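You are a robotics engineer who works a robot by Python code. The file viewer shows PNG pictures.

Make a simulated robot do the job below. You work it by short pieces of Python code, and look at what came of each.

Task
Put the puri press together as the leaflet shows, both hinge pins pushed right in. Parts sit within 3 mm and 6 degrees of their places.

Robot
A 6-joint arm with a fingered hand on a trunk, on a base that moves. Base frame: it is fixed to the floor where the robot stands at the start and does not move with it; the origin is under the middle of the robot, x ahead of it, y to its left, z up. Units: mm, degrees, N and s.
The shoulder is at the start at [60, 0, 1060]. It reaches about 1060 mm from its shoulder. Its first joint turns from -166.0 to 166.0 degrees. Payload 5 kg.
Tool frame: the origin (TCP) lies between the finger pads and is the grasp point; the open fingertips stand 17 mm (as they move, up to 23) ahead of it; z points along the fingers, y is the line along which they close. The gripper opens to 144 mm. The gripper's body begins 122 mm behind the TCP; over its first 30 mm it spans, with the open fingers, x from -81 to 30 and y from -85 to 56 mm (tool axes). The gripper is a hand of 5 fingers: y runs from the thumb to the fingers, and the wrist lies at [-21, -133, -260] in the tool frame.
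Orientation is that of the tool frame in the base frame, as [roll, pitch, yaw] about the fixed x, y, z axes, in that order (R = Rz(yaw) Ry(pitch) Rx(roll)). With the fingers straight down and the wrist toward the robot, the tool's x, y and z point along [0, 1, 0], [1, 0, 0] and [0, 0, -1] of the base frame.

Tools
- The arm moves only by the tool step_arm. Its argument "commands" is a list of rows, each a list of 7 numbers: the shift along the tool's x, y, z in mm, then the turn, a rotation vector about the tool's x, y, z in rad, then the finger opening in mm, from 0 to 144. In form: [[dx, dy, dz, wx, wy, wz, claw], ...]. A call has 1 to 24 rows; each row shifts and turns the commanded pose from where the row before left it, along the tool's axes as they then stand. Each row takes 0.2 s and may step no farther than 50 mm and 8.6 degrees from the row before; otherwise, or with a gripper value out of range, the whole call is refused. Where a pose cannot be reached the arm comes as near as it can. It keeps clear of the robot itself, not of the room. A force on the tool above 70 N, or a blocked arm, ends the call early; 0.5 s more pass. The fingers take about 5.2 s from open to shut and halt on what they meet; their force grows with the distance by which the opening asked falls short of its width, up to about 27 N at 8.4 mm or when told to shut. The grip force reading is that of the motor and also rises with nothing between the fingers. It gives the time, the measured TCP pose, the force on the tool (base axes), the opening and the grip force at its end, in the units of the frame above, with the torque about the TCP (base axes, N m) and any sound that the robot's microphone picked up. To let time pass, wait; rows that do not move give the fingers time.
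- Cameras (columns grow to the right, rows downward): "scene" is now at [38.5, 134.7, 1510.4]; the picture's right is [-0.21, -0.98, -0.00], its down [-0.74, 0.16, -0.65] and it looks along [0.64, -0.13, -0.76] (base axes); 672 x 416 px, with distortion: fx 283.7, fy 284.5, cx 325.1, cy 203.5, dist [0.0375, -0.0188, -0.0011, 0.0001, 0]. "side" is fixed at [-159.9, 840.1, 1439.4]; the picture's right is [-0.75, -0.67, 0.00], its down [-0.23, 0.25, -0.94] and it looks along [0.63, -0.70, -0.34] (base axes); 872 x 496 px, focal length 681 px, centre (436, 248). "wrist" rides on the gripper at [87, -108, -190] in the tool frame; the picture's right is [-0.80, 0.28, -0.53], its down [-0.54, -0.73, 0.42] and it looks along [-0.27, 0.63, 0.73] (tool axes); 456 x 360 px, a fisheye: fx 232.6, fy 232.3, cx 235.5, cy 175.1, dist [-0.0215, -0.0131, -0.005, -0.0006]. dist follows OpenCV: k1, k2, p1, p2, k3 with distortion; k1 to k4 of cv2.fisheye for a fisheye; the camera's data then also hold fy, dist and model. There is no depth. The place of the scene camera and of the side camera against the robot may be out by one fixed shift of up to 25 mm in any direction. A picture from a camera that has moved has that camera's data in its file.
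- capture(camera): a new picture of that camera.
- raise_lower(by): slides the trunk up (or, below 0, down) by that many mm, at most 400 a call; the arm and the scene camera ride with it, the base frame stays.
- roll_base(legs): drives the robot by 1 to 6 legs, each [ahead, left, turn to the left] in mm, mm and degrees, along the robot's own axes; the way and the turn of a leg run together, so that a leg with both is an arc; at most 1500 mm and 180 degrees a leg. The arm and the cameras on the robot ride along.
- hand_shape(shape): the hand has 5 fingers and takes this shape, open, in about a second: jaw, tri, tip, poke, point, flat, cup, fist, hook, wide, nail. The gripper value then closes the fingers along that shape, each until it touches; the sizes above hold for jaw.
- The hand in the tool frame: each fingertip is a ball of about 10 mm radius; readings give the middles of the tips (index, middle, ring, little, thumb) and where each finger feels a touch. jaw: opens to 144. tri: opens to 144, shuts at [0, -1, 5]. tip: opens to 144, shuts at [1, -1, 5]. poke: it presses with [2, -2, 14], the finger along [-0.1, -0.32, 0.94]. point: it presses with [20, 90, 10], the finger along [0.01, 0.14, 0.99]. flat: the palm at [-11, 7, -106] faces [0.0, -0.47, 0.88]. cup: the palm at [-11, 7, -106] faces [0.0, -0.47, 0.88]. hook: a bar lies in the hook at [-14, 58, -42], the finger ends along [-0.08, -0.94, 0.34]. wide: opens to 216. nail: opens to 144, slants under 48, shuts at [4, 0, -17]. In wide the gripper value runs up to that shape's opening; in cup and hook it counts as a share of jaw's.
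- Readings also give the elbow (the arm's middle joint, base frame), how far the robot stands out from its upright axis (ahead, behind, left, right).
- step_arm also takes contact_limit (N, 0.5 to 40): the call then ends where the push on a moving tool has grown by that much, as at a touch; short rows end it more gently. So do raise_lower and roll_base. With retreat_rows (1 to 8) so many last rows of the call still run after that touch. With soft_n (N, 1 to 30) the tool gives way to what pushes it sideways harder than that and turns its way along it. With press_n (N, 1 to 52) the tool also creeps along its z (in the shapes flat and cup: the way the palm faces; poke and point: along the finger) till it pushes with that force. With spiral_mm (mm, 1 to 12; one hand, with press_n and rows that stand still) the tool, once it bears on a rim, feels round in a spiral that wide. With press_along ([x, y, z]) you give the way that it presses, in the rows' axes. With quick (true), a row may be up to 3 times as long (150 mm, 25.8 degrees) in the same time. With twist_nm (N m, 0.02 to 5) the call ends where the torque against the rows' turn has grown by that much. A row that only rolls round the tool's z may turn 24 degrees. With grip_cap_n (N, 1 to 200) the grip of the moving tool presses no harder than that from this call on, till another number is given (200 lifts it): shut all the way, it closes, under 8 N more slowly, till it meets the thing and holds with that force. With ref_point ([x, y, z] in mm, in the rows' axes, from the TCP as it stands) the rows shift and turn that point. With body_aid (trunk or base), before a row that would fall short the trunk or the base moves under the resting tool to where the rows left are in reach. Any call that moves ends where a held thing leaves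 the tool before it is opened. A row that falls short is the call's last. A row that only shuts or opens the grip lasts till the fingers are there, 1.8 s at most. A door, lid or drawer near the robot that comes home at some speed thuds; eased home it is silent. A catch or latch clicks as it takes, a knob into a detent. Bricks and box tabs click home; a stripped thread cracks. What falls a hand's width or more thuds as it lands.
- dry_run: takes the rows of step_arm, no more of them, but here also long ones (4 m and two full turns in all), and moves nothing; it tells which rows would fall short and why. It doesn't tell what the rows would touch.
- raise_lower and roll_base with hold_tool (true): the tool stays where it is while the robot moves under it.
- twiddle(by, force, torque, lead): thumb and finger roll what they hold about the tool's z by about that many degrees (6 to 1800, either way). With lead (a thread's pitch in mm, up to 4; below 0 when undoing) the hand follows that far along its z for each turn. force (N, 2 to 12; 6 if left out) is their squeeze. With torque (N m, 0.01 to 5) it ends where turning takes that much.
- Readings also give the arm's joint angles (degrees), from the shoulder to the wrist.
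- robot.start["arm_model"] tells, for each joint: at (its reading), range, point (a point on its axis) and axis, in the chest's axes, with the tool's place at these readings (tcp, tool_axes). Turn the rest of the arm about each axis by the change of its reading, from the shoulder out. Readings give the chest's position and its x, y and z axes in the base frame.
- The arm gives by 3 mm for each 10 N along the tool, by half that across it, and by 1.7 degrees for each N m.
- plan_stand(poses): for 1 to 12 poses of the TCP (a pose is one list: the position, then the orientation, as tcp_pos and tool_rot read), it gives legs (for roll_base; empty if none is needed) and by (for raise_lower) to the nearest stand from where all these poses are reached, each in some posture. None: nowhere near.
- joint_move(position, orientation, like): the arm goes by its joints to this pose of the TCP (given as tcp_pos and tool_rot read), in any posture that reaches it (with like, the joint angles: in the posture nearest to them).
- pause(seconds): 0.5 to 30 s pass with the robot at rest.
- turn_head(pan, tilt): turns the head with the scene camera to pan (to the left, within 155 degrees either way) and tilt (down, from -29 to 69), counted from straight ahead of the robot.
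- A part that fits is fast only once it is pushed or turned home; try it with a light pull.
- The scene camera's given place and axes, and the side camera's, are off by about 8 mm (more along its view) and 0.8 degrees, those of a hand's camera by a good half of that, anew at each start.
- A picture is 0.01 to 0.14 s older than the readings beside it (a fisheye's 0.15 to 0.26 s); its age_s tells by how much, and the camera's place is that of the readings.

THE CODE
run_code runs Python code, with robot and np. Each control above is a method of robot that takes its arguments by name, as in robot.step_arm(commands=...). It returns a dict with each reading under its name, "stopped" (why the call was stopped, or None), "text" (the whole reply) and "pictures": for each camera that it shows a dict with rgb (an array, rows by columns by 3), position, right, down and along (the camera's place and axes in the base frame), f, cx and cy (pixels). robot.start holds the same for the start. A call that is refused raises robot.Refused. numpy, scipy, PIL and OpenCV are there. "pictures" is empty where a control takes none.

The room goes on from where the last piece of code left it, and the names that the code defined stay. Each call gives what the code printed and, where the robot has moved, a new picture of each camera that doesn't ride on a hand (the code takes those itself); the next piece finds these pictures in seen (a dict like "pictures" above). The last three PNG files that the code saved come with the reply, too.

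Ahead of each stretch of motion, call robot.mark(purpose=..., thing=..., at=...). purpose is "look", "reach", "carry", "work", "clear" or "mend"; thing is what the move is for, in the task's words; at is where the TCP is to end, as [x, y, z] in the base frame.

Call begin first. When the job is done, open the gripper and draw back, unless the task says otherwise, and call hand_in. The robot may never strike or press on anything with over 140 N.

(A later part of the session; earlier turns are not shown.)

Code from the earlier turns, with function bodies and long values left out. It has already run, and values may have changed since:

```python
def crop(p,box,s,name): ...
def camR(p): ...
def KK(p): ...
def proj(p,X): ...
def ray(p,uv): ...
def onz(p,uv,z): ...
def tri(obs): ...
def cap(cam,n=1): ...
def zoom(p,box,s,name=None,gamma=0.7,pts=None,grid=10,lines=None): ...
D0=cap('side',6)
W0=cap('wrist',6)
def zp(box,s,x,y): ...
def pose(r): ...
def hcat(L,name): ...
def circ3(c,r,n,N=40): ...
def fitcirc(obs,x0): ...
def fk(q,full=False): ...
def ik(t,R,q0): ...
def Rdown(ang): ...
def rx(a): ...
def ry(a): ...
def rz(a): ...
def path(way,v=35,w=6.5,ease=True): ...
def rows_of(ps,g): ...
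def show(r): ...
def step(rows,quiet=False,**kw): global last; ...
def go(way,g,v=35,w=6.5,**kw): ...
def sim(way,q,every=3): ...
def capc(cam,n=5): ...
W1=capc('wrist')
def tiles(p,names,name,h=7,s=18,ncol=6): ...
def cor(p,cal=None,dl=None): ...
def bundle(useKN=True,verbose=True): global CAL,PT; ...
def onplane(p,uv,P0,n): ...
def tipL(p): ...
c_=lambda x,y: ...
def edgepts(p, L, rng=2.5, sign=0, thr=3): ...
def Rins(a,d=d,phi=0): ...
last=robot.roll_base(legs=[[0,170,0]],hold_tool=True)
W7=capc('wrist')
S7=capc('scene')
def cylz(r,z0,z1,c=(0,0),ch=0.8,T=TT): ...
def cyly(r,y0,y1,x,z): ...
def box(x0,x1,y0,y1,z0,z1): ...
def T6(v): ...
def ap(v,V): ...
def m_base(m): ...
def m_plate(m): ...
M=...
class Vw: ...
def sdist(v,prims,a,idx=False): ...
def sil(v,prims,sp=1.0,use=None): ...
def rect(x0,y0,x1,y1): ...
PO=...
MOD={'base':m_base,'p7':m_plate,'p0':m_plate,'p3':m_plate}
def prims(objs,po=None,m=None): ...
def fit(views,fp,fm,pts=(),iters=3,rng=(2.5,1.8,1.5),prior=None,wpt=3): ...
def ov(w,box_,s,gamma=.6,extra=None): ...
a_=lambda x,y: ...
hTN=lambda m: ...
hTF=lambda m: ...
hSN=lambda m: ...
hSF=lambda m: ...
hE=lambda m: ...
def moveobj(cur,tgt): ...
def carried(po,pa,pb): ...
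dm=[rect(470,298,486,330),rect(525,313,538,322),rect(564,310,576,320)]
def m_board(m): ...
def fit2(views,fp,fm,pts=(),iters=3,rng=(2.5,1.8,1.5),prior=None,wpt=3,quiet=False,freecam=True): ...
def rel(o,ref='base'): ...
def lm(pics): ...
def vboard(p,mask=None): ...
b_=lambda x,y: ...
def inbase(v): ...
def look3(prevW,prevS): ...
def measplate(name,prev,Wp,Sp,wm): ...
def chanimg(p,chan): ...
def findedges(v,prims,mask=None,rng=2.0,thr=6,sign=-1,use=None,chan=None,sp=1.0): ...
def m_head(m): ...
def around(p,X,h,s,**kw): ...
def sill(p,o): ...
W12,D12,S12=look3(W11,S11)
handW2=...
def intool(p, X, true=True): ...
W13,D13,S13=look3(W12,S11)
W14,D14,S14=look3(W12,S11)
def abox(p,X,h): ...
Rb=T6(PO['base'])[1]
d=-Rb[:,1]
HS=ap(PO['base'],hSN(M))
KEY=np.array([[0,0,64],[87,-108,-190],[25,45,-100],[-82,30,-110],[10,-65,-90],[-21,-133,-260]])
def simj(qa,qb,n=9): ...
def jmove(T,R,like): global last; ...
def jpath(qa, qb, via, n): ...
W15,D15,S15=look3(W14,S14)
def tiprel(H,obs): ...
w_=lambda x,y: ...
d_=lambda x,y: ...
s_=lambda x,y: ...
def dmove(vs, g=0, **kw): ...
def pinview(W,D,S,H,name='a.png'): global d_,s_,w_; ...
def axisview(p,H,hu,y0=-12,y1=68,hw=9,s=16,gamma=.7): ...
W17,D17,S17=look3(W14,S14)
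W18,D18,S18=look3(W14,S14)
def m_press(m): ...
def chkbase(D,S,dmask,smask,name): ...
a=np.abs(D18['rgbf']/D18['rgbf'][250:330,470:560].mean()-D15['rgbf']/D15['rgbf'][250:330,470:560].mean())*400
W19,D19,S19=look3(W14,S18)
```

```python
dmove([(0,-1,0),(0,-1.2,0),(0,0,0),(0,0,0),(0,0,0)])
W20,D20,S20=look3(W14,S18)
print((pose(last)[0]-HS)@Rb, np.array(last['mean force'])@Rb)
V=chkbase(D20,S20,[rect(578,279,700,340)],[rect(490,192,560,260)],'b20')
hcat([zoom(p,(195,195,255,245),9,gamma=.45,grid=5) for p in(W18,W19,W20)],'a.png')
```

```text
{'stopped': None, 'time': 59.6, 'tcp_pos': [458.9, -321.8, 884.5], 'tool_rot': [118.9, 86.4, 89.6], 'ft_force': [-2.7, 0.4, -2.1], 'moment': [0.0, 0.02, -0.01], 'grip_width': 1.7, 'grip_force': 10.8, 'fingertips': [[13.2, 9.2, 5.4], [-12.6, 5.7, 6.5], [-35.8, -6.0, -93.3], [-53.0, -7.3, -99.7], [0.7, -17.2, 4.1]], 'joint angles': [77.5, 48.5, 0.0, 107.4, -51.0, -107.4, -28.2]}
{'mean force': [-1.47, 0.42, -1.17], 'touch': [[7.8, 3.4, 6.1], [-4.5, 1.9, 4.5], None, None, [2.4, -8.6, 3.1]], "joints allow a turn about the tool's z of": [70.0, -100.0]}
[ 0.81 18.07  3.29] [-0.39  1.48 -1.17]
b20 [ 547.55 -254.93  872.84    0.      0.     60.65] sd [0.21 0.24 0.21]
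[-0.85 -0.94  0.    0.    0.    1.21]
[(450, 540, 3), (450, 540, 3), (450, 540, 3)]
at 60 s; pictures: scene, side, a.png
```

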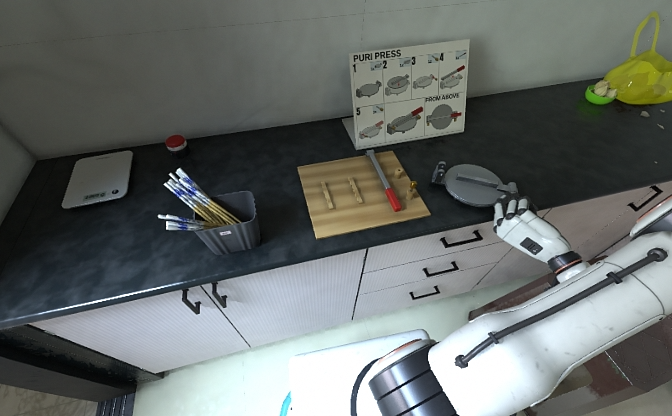

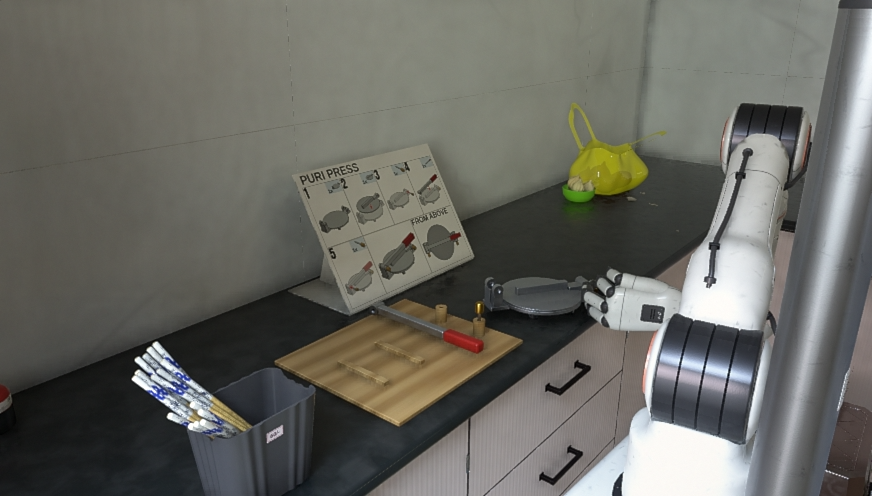

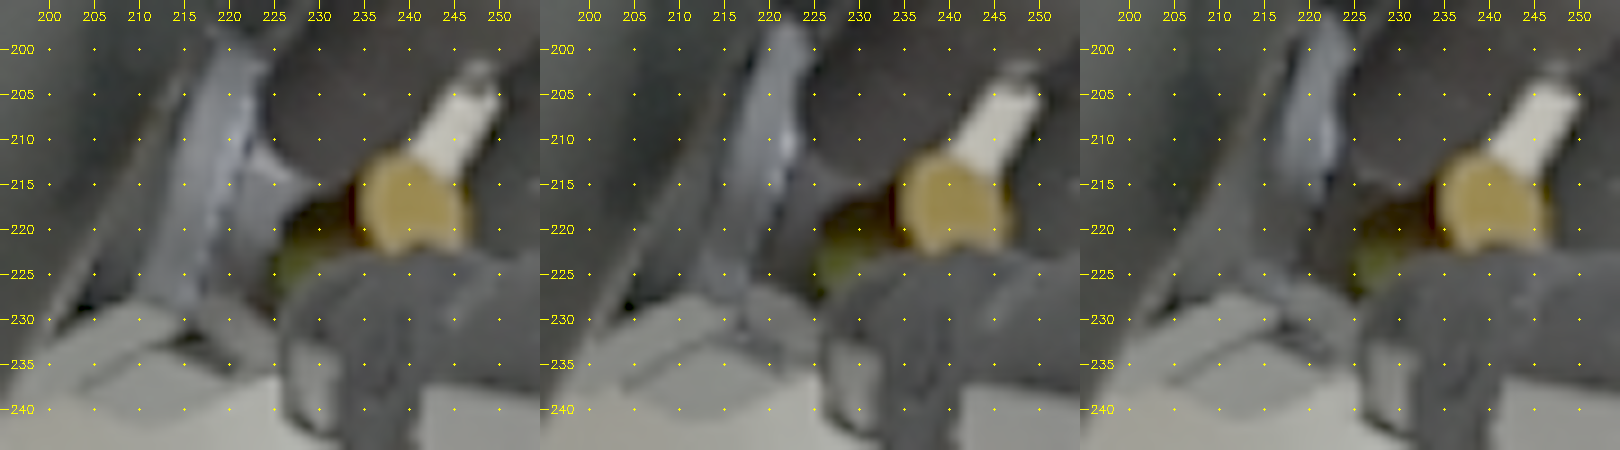

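```python
dmove([(0,-1,-.3),(0,-1.2,-.3),(0,0,0),(0,0,0),(0,0,0)])
W21,D21,S21=look3(W14,S18)
print((pose(last)[0]-HS)@Rb, np.array(last['mean force'])@Rb)
V=chkbase(D21,S21,[rect(578,279,700,340)],[rect(490,192,560,260)],'b21')
hcat([zoom(p,(195,195,255,245),9,gamma=.45,grid=5) for p in(W19,W20,W21)],'a.png')
```

```text
{'stopped': None, 'time': 60.7, 'tcp_pos': [461.3, -322.4, 884.1], 'tool_rot': [118.9, 86.4, 89.6], 'ft_force': [-2.9, 0.1, -0.8], 'moment': [-0.01, 0.01, -0.01], 'grip_width': 1.7, 'grip_force': 10.6, 'fingertips': [[13.2, 9.2, 5.4], [-12.6, 5.7, 6.5], [-35.8, -6.0, -93.3], [-53.0, -7.3, -99.7], [0.7, -17.2, 4.1]], 'joint angles': [77.4, 48.6, 0.0, 107.1, -51.0, -107.4, -28.1]}
{'mean force': [-2.98, 0.49, -1.1], 'touch': [[7.7, 4.0, 6.1], [-4.9, 2.4, 5.2], None, None, [1.7, -9.0, 4.1]], "joints allow a turn about the tool's z of": [70.0, -100.0]}
[ 1.51 15.7   2.89] [-1.09  2.82 -1.1 ]
b21 [ 547.87 -255.35  872.84    0.      0.     61.19] sd [0.21 0.24 0.21]
[-1.05 -1.42  0.    0.    0.    1.75]
[(450, 540, 3), (450, 540, 3), (450, 540, 3)]
at 61 s; pictures: scene, side, a.png
```

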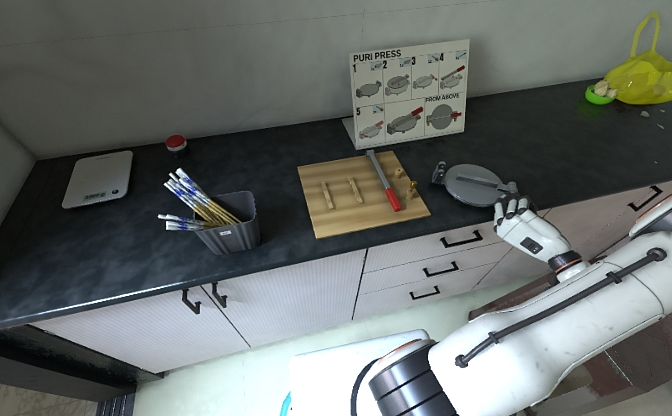

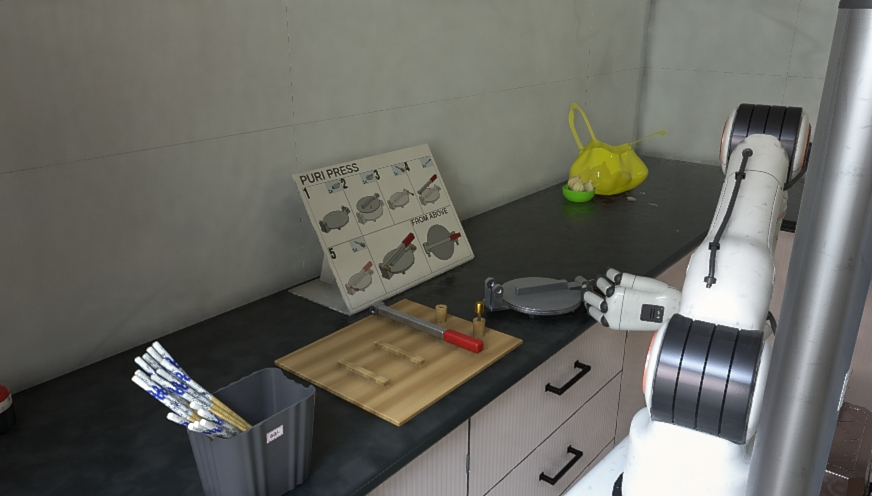

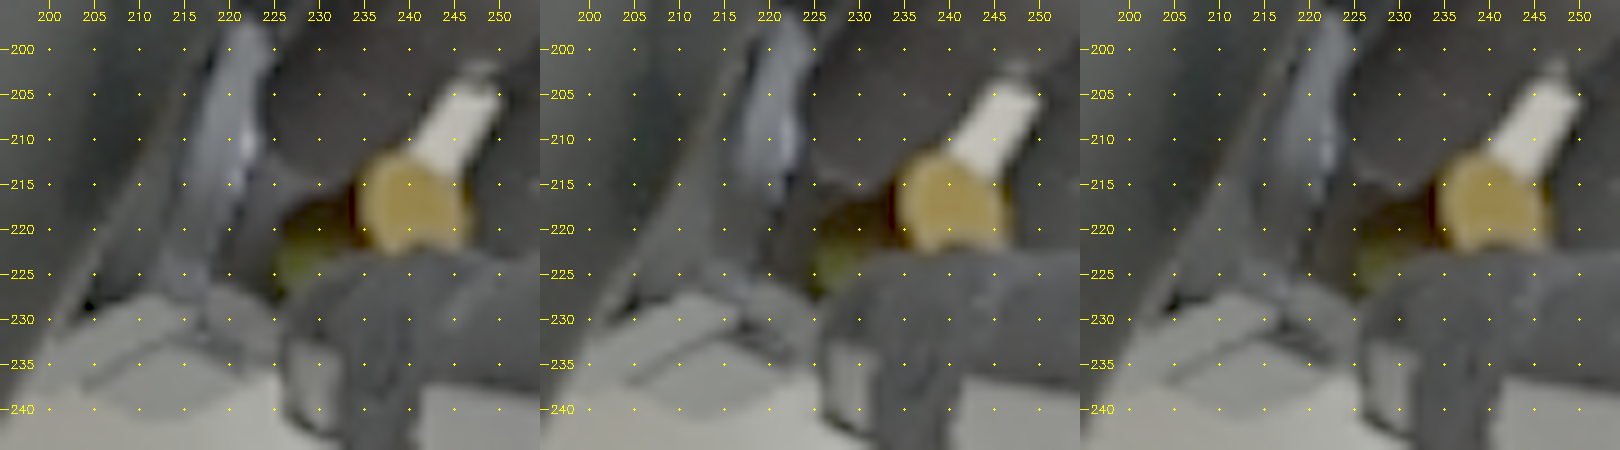

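```python
robot.mark(purpose='clear',thing='first hinge pin',at=[425,-303,895])
step([[0,-1,0,0,0,0,18],[0,-1.5,0,0,0,0,18],[0,0,0,0,0,0,18],[0,0,0,0,0,0,18],[0,0,0,0,0,0,18]])
if not any(last.get('touch') or []):
    dmove([(0,4,0),(0,10,0),(0,12,1),(0,9,4),(0,4,6)],g=18)
W22,D22,S22=look3(W14,S18)
V=chkbase(D22,S22,[rect(590,282,700,340)],[rect(507,197,560,260)],'b22')
def m_pin(m): return [cyly(7.5,0,21.5,0,0),cyly(3,-45,0,0,0)]
MOD['pin1']=m_pin; PO['pin1']=np.r_[ap(PO['b22'],hSN(M)),PO['b22'][3:]]; c=PO['pin1'][:3]-d*8
hcat([around(p,c,h,s,lines=sill(p,['pin1'])[:1],grid=0,gamma=.6) for p,h,s in((W22,22,13),(D22,14,20),(S22,12,22))],'a.png')
```

```text
{'stopped': None, 'time': 62.2, 'tcp_pos': [457.9, -326.4, 883.5], 'tool_rot': [120.9, 86.6, 91.5], 'ft_force': [-4.9, -2.6, -1.4], 'moment': [-0.08, 0.1, 0.18], 'grip_width': 21.1, 'grip_force': 0.0, 'fingertips': [[11.5, 18.9, 4.7], [-12.4, 19.0, 5.2], [-35.2, -8.7, -82.2], [-52.1, -10.3, -90.4], [0.4, -20.8, 3.7]], 'joint angles': [77.7, 49.0, 0.0, 106.5, -51.4, -107.4, -27.9]}
{'mean force': [-2.86, -1.59, -0.79], 'touch': [[13.0, 41.2, -6.1], None, None, None, None], "joints allow a turn about the tool's z of": [70.0, -100.0]}
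b22 [ 549.4  -254.25  872.84    0.      0.     61.06] sd [0.2  0.24 0.21]
[ 0.67 -2.18  0.    0.    0.    1.61]
[(572, 572, 3), (560, 560, 3), (528, 528, 3)]
at 62 s; pictures: scene, side, a.png
```

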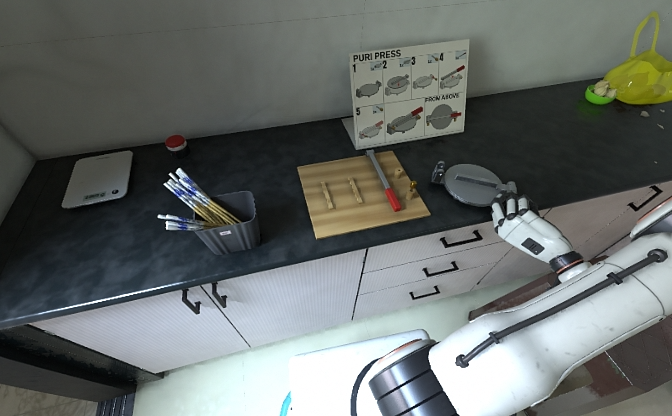

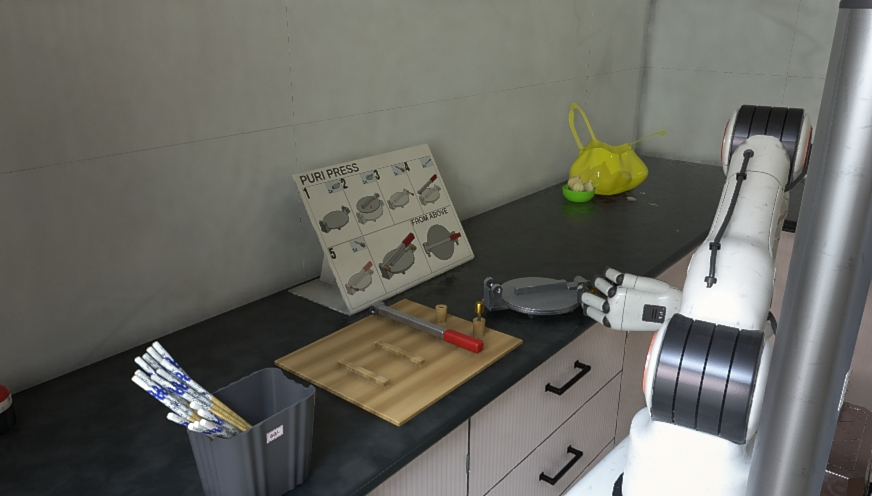

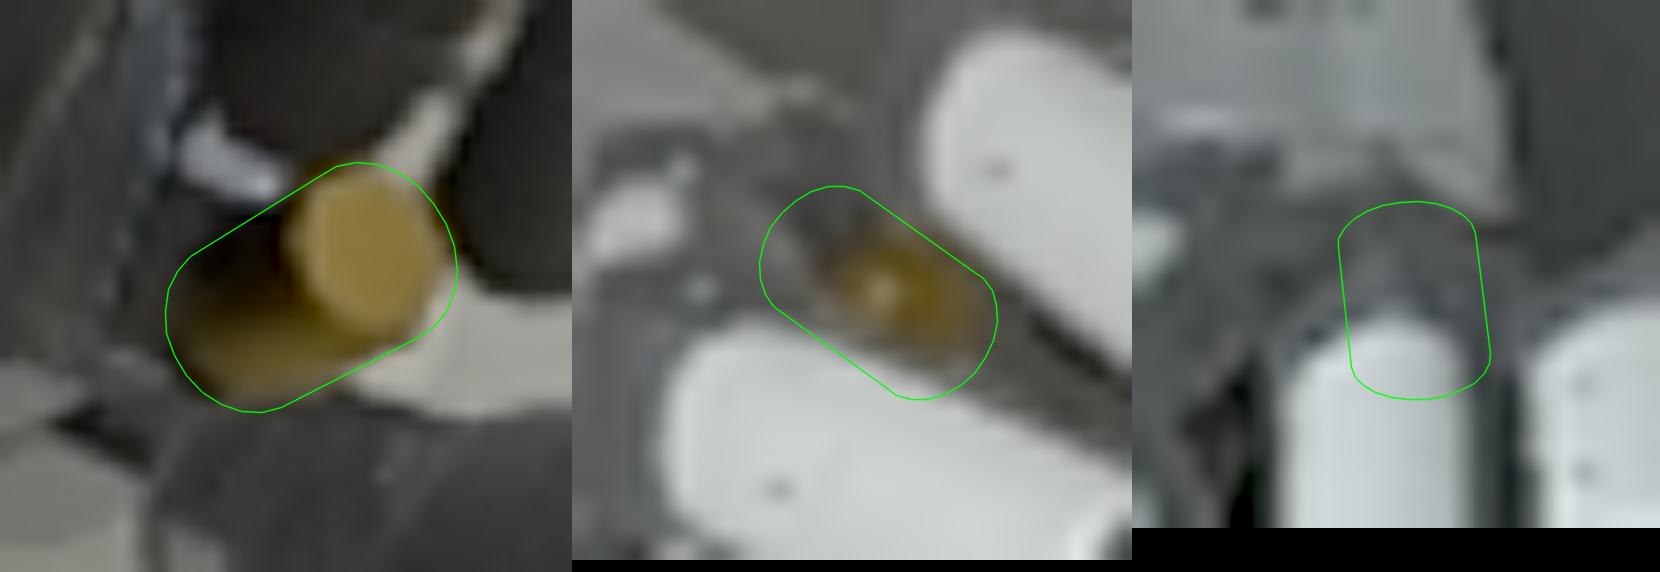

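```python
dmove([(.5,2.5,0),(.8,5,0),(0,10,0),(0,12,2),(0,8,6),(0,3,6)],g=21)
W23,D23,S23=look3(W14,S18)
V=chkbase(D23,S23,[rect(587,282,700,340)],[rect(507,195,560,260)],'b23')
PO['pin1']=np.r_[ap(PO['b23'],hSN(M)),PO['b23'][3:]]; c=PO['pin1'][:3]-d*8
hcat([around(p,c,h,s,lines=sill(p,['pin1'])[:1]+sill(p,['b23'])[5:6],grid=0,gamma=.6) for p,h,s in((W23,22,13),(D23,14,20),(S23,12,22))],'a.png')
M.update(lr=10.5,lw=12.1,bw=7.5,bh=7,bz=0,l1=180,l2=255,hw2=9,hh=9)
def m_lever(m): return [cyly(m['lr'],-m['lw'],m['lw'],0,0),np.vstack([box(-m['l1'],-5,-m['bw'],m['bw'],m['bz']-m['bh']+1,m['bz']+m['bh']-1),box(-m['l1'],-5,-m['bw']+1,m['bw']-1,m['bz']-m['bh'],m['bz']+m['bh'])]),
   np.vstack([box(-m['l2']+1,-m['l1'],-m['hw2'],m['hw2'],m['bz']-m['hh']+2,m['bz']+m['hh']-2),box(-m['l2']+1,-m['l1'],-m['hw2']+2,m['hw2']-2,m['bz']-m['hh'],m['bz']+m['hh'])])]
MOD['L0']=m_lever
print(tri([(cor(W12),zp((0,0),3,490,441)),(cor(W7),zp((0,0),3,124,248)),(cor(W1),zp((0,0),3,493,272)),(cor(D0),(376.4,307.7))]))
print(tri([(cor(W12),zp((0,0),3,560,1026)),(cor(W1),zp((0,0),3,366,652)),(cor(D0),(479.3,346.5))]))
print(tri([(cor(W12),zp((0,0),3,527,842)),(cor(W1),zp((0,0),3,407,497)),(cor(D0),(446.5,330.3))]))
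```

```text
{'stopped': None, 'time': 64.0, 'tcp_pos': [426.1, -304.5, 897.6], 'tool_rot': [117.6, 86.3, 88.1], 'ft_force': [0.1, -0.3, -0.5], 'moment': [0.06, 0.0, 0.02], 'grip_width': 20.6, 'grip_force': 0.3, 'fingertips': [[11.3, 19.9, 4.9], [-12.4, 20.0, 4.8], [-35.4, -9.7, -77.7], [-51.3, -12.3, -88.1], [-0.4, -21.7, 4.1]], 'joint angles': [81.1, 44.7, 0.0, 112.7, -53.3, -109.5, -28.6]}
{"joints allow a turn about the tool's z of": [60.0, -100.0]}
b23 [ 549.37 -254.25  872.84    0.      0.     61.05] sd [0.19 0.23 0.21]
[ 0.66 -2.16  0.    0.    0.    1.61]
[(572, 572, 3), (560, 560, 3), (528, 528, 3)]
(array([753.21,  11.64, 870.62]), [array([-0.5, -0.3]), array([ 0.4, -0.4]), array([-0.5,  0.7]), array([ 0.2, -0.4])])
(array([499.65,   3.25, 871.86]), [array([ 0.2, -0.5]), array([-0.6, -0.5]), array([0.7, 0. ])])
(array([575.89,   6.36, 878.69]), [array([0.7, 0.1]), array([-0.2,  0.3]), array([-0.5, -0. ])])
at 64 s; pictures: scene, side, a.png
```

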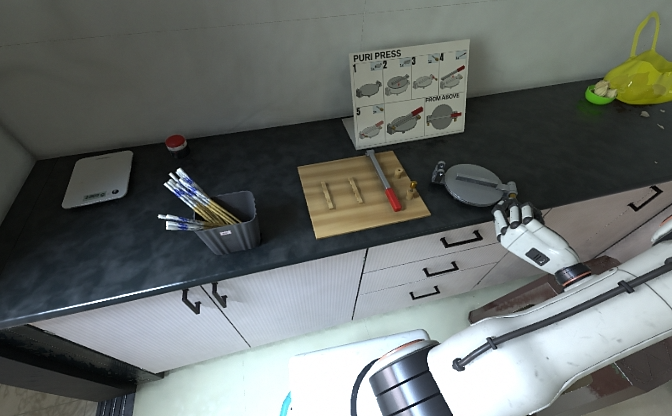

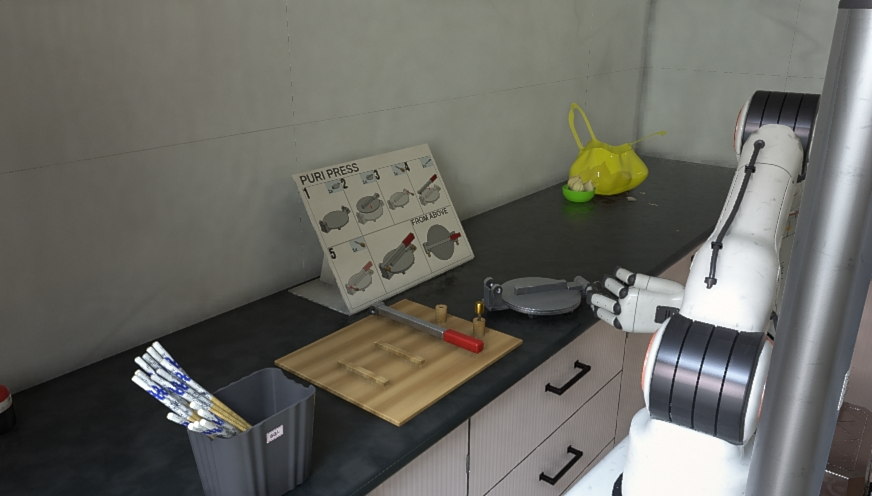

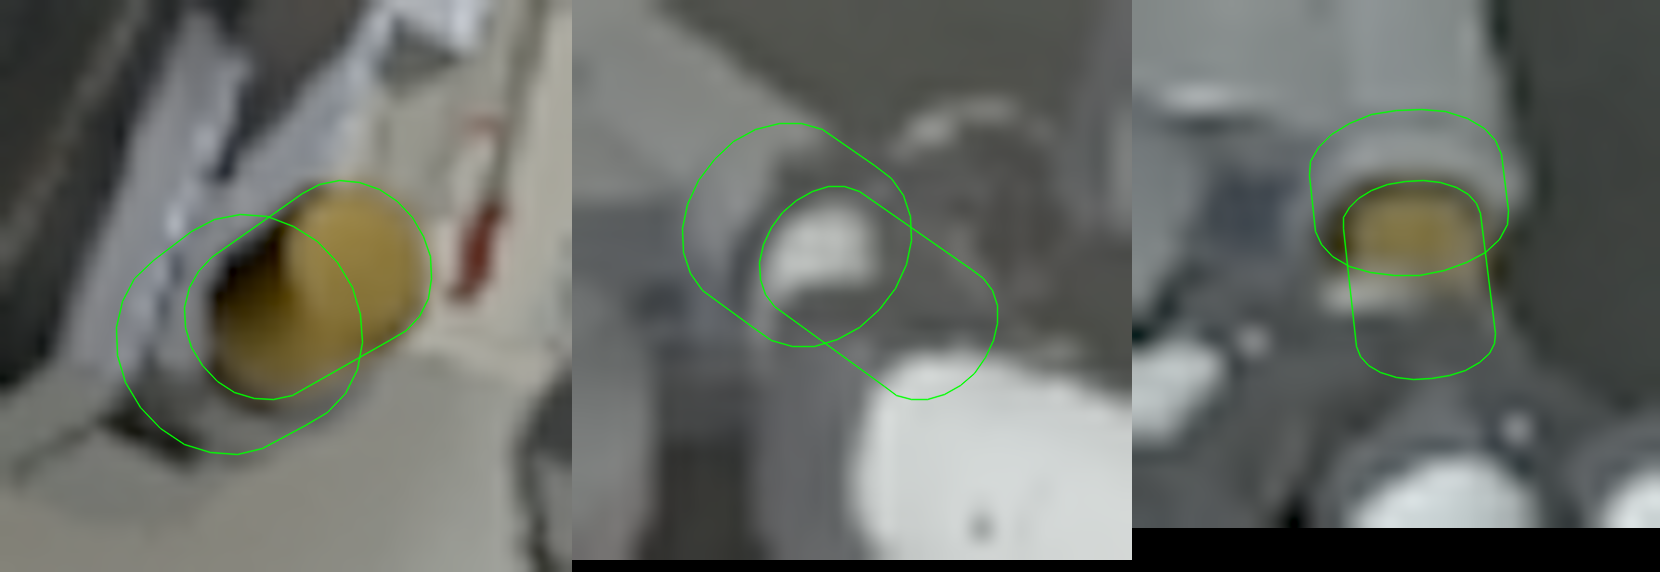

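```python
PO['L0']=np.array([753.2,11.8,870.4,0,0,2.0])
VL=[dict(p=p,o=['L0'],kw=dict(sign=0,thr=5,chan=[0,.3,.7])) for p in(W12,W13,W14,W1,D0,S7,W0)]
fit2([vboard(W13,[rect(205,190,280,265)])],{},[],quiet=True)
fit2(VL,{'L0':[0,1,2,4,5]},['lr','lw','bw','bh','bz','l1','l2','hw2','hh'],freecam=False)
hcat([zoom(W12,(135,130,215,350),5,lines=sill(W12,['L0']),grid=0),zoom(D0,(360,290,490,360),8,lines=sill(D0,['L0']),grid=0)],'a.png')
GL=ap(PO['L0'],(-81,0,0)); print(GL); RL=Rdown(PO['L0'][5]-90)@rx(-1)
TL=GL+[0,0,55]
qb,e=ik(TL,RL,[5,25,0,95,-70,70,60]); print(qb,e)
Qs=jpath(last['joint angles'],qb,[(462,-275,965),(540,-215,995),(622,-90,985)],29)
for i,q in enumerate(Qs):
    T,RR=fk(q); pw=dict(W12); 
    cpos=(PO['pin1'][:3]-T)@RR; t_,R_=W12['tcp']; uv=proj(cor(W12),t_+R_@cpos)[0]
    if i%2==0: print(i,q.round(),T.round(),*[(T+RR@k).round() for k in KEY[[1,2,3]]],uv.round(),np.linalg.norm(cpos-KEY[1]).round())
rowsL=rows_of([fk(q) for q in Qs],32); a=np.array(rowsL); print(np.linalg.norm(a[:,:3],axis=1).max(),np.degrees(np.linalg.norm(a[:,3:6],axis=1)).max())
print(robot.dry_run(commands=rowsL[:24])['text'])
```

```text
L0 [752.61  11.78 872.24   0.    -0.11   1.9 ] sd [0.29 0.09 0.33 0.07 0.03]
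{'lr': 8.38, 'lw': 12.89, 'bw': 7.25, 'bh': 7.2, 'bz': -1.47, 'l1': 179.44, 'l2': 253.93, 'hw2': 7.1, 'hh': 11.18}
[('wrist', 'L0', 327, 0.17), ('wrist', 'L0', 388, 0.26), ('wrist', 'L0', 397, 0.48), ('wrist', 'L0', 306, 0.27), ('side', 'L0', 234, 0.17), ('scene', 'L0', 116, 0.47), ('wrist', 'L0', 95, 0.22)]
[]
[(1100, 400, 3), (560, 1040, 3)]
[671.66   9.09 872.09]
[  2.46  29.46   0.    89.45 -64.21  76.73  84.08] 2.50413815789441e-12
0 [  81.   45.    0.  113.  -53. -110.  -29.] [ 425. -304.  899.] [ 206. -299.  812.] [ 360. -214.  879.] [ 344. -229.  986.] [203. 227.] 283.0
2 [  80.   38.    0.  117.  -54. -103.  -24.] [ 428. -301.  911.] [ 205. -275.  841.] [ 368. -206.  905.] [ 358. -231. 1010.] [198. 226.] 283.0
4 [ 76.  27.   0. 124. -55. -89. -16.] [ 437. -294.  933.] [ 214. -231.  896.] [ 390. -193.  950.] [ 387. -234. 1050.] [188. 230.] 285.0
6 [ 72.  18.   0. 128. -55. -75.  -8.] [ 449. -285.  952.] [ 234. -191.  944.] [ 417. -183.  987.] [ 417. -237. 1080.] [179. 239.] 291.0
8 [ 66.  11.   0. 130. -56. -61.   1.] [ 464. -274.  967.] [ 263. -153.  985.] [ 447. -174. 1016.] [ 444. -241. 1102.] [175. 252.] 300.0
10 [ 59.   6.   0. 130. -57. -47.   9.] [ 484. -260.  979.] [ 301. -118. 1022.] [ 482. -167. 1042.] [ 471. -243. 1118.] [177. 270.] 313.0
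12 [ 52.   3.   0. 129. -58. -34.  17.] [ 508. -242.  989.] [ 347.  -84. 1054.] [ 519. -159. 1064.] [ 499. -243. 1129.] [185. 291.] 332.0
14 [ 45.   2.   0. 127. -59. -20.  26.] [ 534. -221.  995.] [ 397.  -51. 1082.] [ 557. -150. 1079.] [ 524. -238. 1134.] [204. 307.] 357.0
16 [ 38.   3.   0. 124. -59.  -6.  34.] [ 559. -193.  994.] [ 449.  -16. 1105.] [ 591. -138. 1087.] [ 545. -226. 1130.] [233. 314.] 390.0
18 [ 30.   4.   0. 121. -60.   8.  42.] [ 585. -154.  992.] [ 503.   23. 1124.] [ 625. -116. 1090.] [ 565. -201. 1123.] [266. 311.] 433.0
20 [ 22.   6.   0. 116. -61.  22.  51.] [ 609. -113.  988.] [ 557.   60. 1139.] [ 654.  -93. 1089.] [ 580. -170. 1113.] [296. 296.] 478.0
22 [ 16.  10.   0. 111. -62.  35.  59.] [629. -78. 982.] [ 610.   88. 1148.] [ 675.  -77. 1085.] [ 587. -139. 1102.] [318. 270.] 516.0
24 [ 11.  15.   0. 105. -63.  49.  67.] [646. -47. 970.] [ 662.  107. 1147.] [ 689.  -63. 1072.] [ 590. -105. 1085.] [333. 234.] 547.0
26 [  6.  22.   0.  98. -63.  63.  76.] [660. -18. 950.] [ 712.  119. 1135.] [ 697.  -49. 1052.] [ 591.  -66. 1062.] [339. 192.] 569.0
28 [  3.  28.   0.  91. -64.  75.  83.] [670.   5. 931.] [ 749.  123. 1118.] [ 698.  -36. 1031.] [ 591.  -29. 1041.] [334. 153.] 582.0
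24.408654006466744 7.526286174049938
every row is in reach
fingertips at the last pose, as now bent (base frame): [[665.0, -57.0, 963.0], [645.0, -69.0, 965.0], [609.0, -48.0, 1046.0], [594.0, -54.0, 1057.0], [633.0, -27.0, 962.0]]
at 64 s; pictures: scene, side, a.png
```

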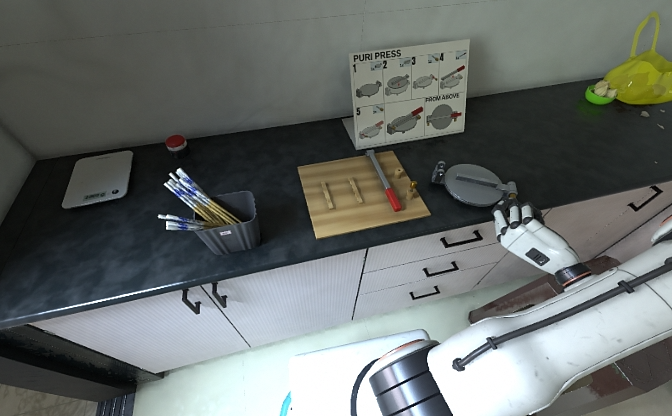

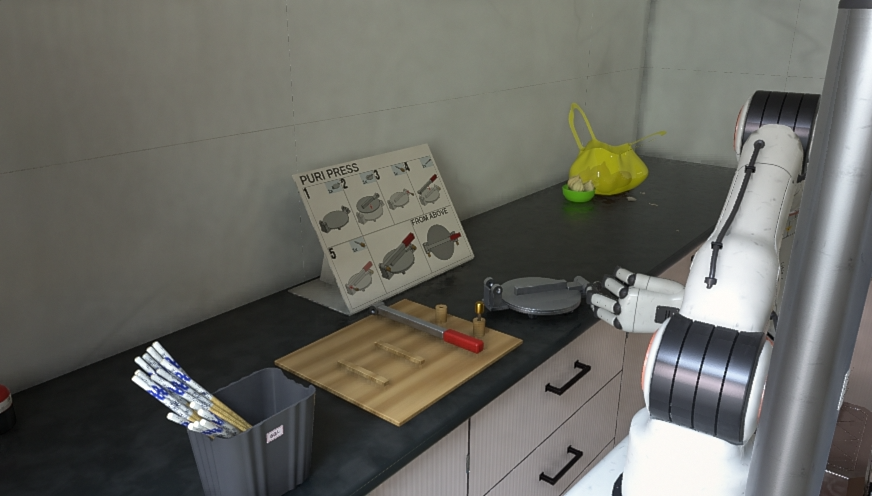

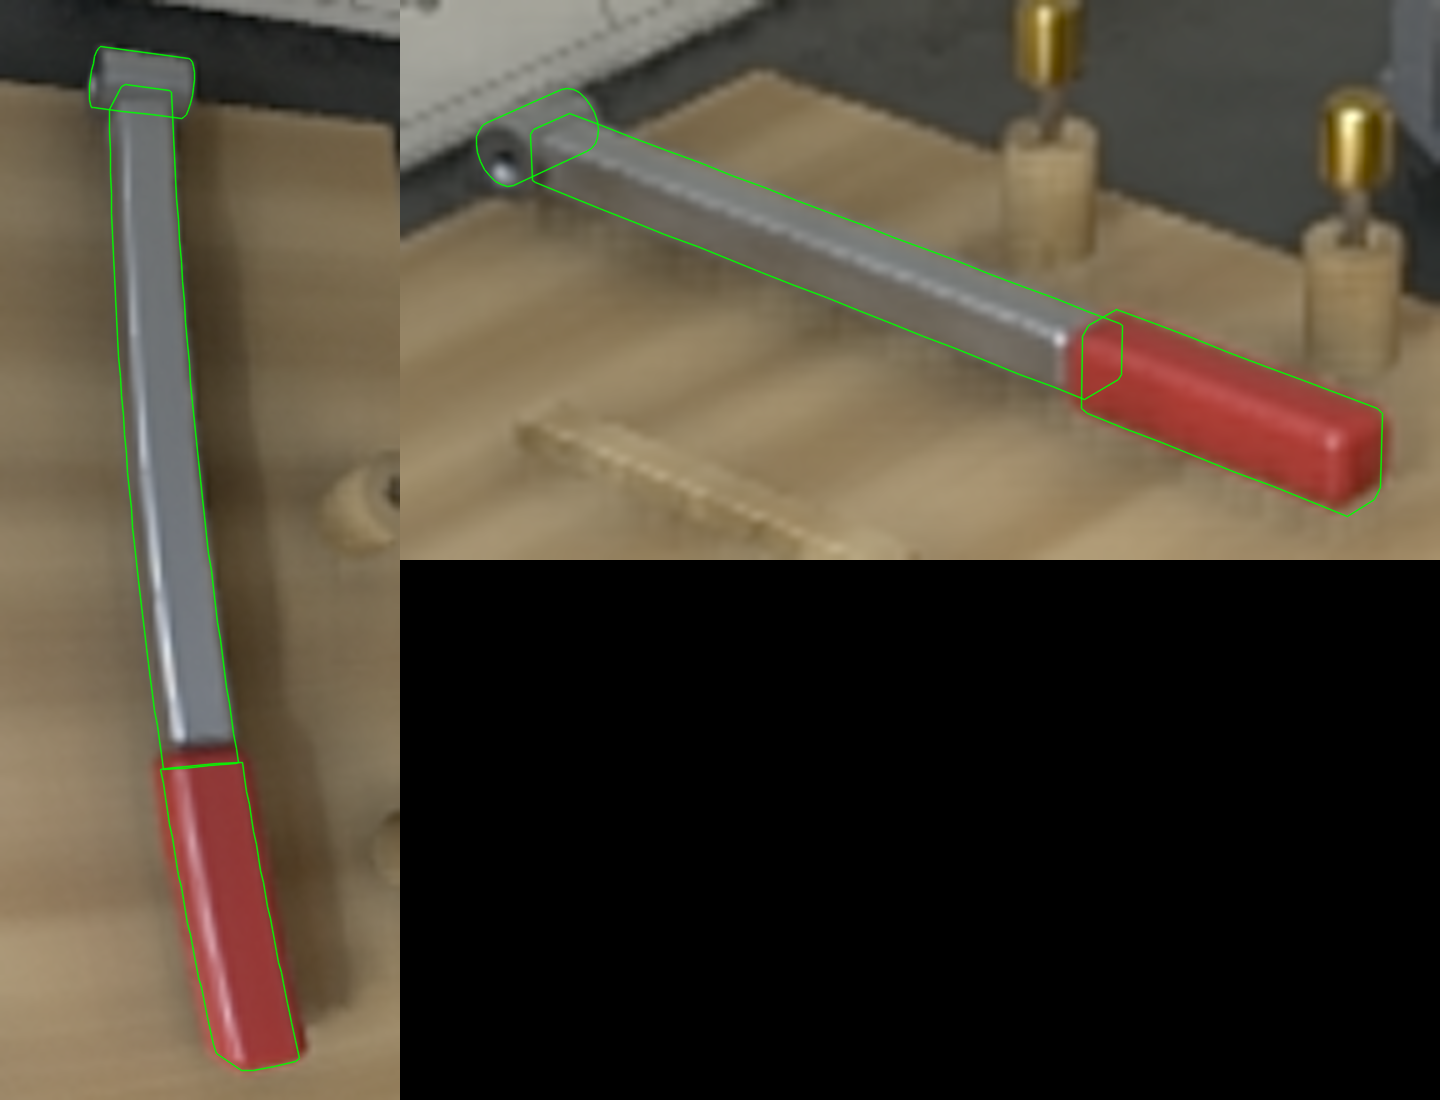

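```python
PO['base']=PO['b23'].copy(); Rb=T6(PO['base'])[1]; d=-Rb[:,1]; HS=ap(PO['base'],hSN(M)); HT=ap(PO['base'],hTN(M))
M.update(lr=10.5,lw=12.2,bz=0,hw2=9,hh=9.5,l1=177); PO['L0'][2]=870.6
robot.mark(purpose='reach',thing='lever',at=[672,9,878])
step(rowsL)
W24,D24,S24=look3(W14,S18)
fit2([vboard(W24,[handW2])],{},[])
zoom(W24,(100,120,330,330),5,'a.png',lines=sill(W24,['L0'])+tipL(W24),grid=0)
c=PO['pin1'][:3]-d*8
hcat([around(p,c,h,s,lines=sill(p,['pin1'])[:1]+sill(p,['base'])[5:6],grid=0,gamma=.6) for p,h,s in((D24,14,20),(S24,12,22))],'b.png')
print(intool(W24,ap(PO['L0'],[(-81,0,0),(0,0,0)])))
```

```text
{'stopped': None, 'time': 71.3, 'tcp_pos': [670.5, 9.4, 926.2], 'tool_rot': [179.0, -0.3, 2.0], 'ft_force': [-0.8, 1.3, 0.8], 'moment': [-0.01, 0.0, 0.0], 'grip_width': 30.2, 'grip_force': 0.0, 'fingertips': [[11.7, 25.9, 6.0], [-11.6, 25.6, 5.7], [-35.4, -9.7, -77.7], [-51.3, -12.3, -88.1], [-0.2, -27.0, 3.7]], 'joint angles': [2.4, 28.9, 0.0, 90.3, -64.2, 76.1, 84.7]}
{"joints allow a turn about the tool's z of": [80.0, -60.0]}
[('wrist', 'board', 114, 0.16)]
[]
wrist [ 2.61  1.32  2.26  0.33  0.18 -0.46]
[(560, 560, 3), (528, 528, 3)]
[[ 4.77 -3.47 55.88]
 [85.77 -2.72 55.7 ]]
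at 71 s; pictures: scene, side, a.png, b.png
```

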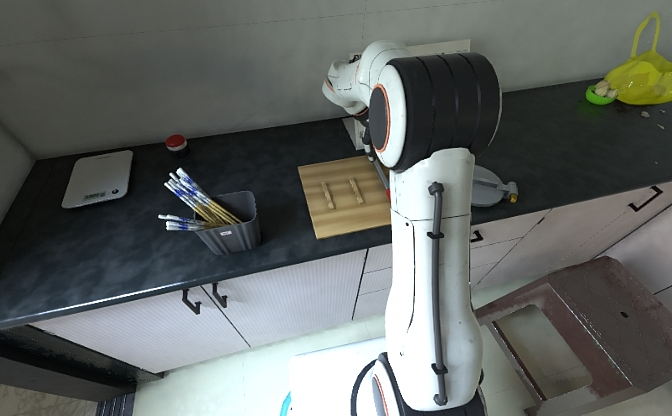

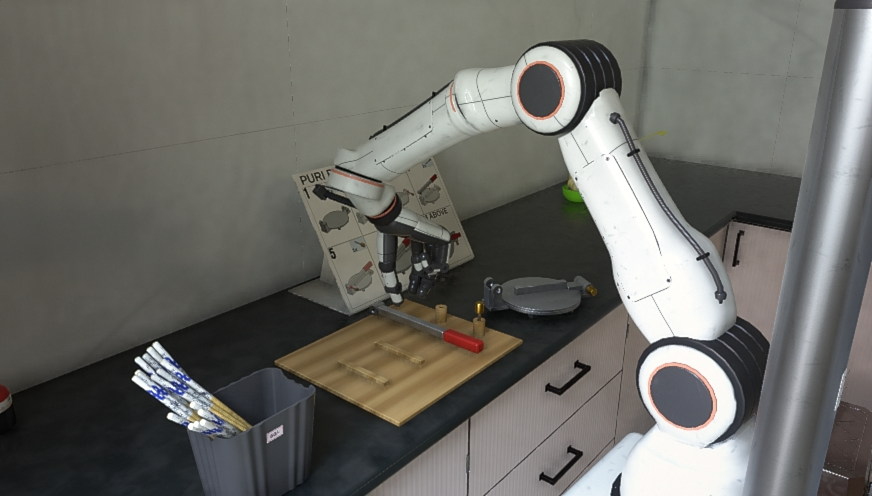

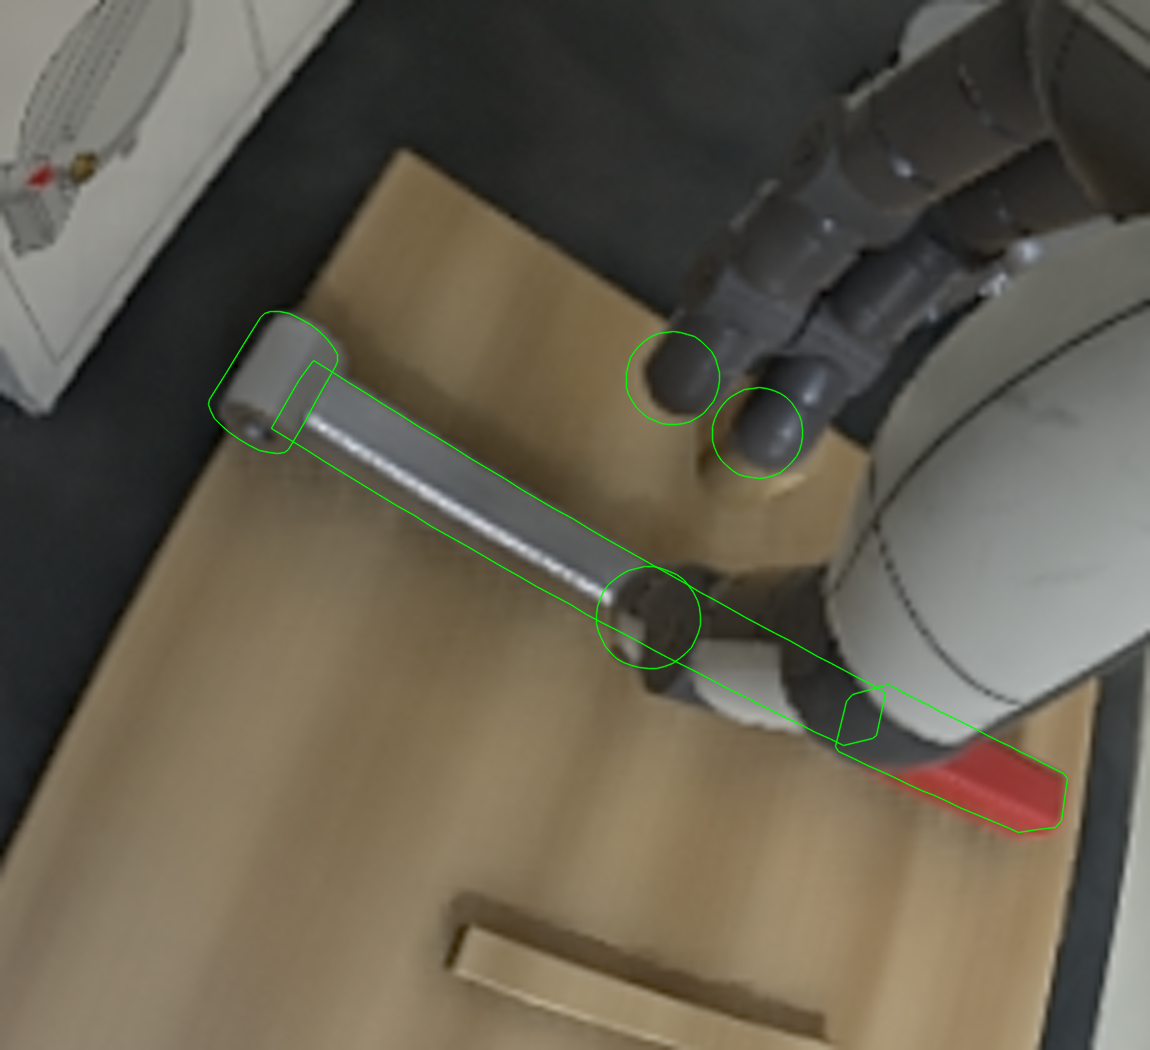

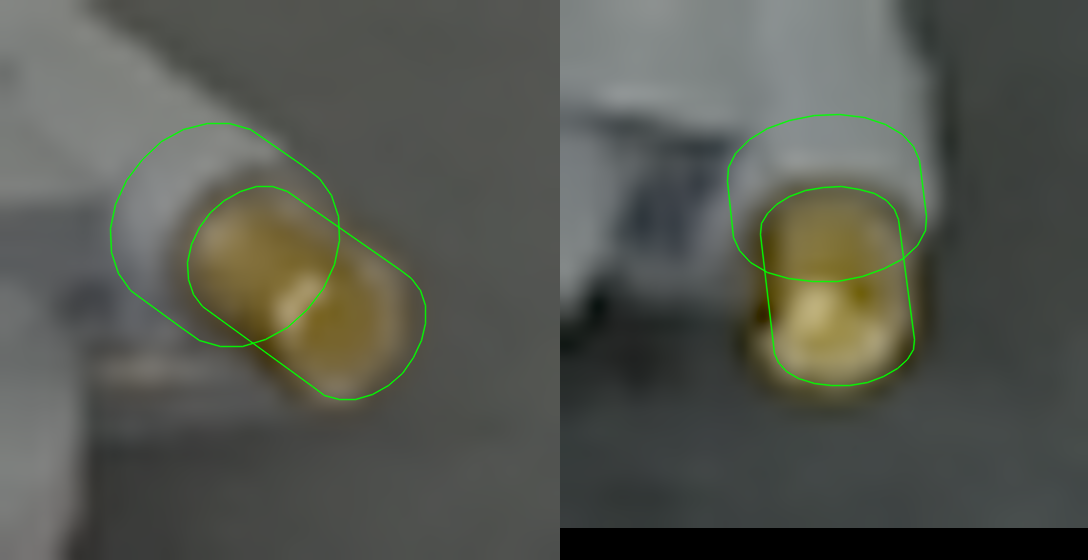

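```python
step([[1,-.6,8,0,0,0,32],[1,-.8,16,0,0,0,32],[1,-.4,14,0,0,0,32],[0,0,6.5,0,0,0,32],[0,0,2.5,0,0,0,28]])
if not any(last.get('touch') or []) or abs(last['ft_force'][2])<5:
    step([[0,0,0,0,0,0,0]]*2,grip_cap_n=200)
W25,D25,S25=look3(W24,S18)
zoom(W25,(100,120,330,330),5,'a.png',lines=sill(W25,['L0']),grid=0)
```

```text
{'stopped': None, 'time': 72.8, 'tcp_pos': [674.0, 10.4, 879.1], 'tool_rot': [179.0, -0.2, 2.3], 'ft_force': [-1.2, -0.2, -0.3], 'moment': [-0.01, 0.01, -0.01], 'grip_width': 29.0, 'grip_force': 0.0, 'fingertips': [[12.2, 22.1, 4.5], [-12.4, 22.8, 4.4], [-35.5, -9.7, -80.4], [-51.7, -10.6, -89.9], [-0.1, -22.2, 3.5]], 'joint angles': [2.5, 32.8, 0.0, 91.5, -64.4, 71.4, 90.0]}
{"joints allow a turn about the tool's z of": [90.0, -60.0]}
{'stopped': None, 'time': 74.5, 'tcp_pos': [674.2, 10.7, 878.7], 'tool_rot': [179.0, -0.2, 2.3], 'ft_force': [1.4, -0.1, 0.3], 'moment': [-0.05, 0.02, 0.01], 'grip_width': 9.9, 'grip_force': 27.0, 'fingertips': [[11.8, 15.6, 6.3], [-12.8, 14.8, 5.3], [-34.8, -8.8, -88.5], [-50.6, -8.4, -95.4], [0.3, -16.3, 3.9]], 'joint angles': [2.4, 32.8, 0.0, 91.6, -64.4, 71.3, 90.1]}
{'mean force': [0.12, -0.01, 0.29], 'touch': [[11.6, 8.1, 4.7], [-13.0, 8.3, 4.7], None, None, [0.0, -7.6, 4.0]], "joints allow a turn about the tool's z of": [90.0, -60.0]}
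at 74 s; pictures: scene, side, a.png
```

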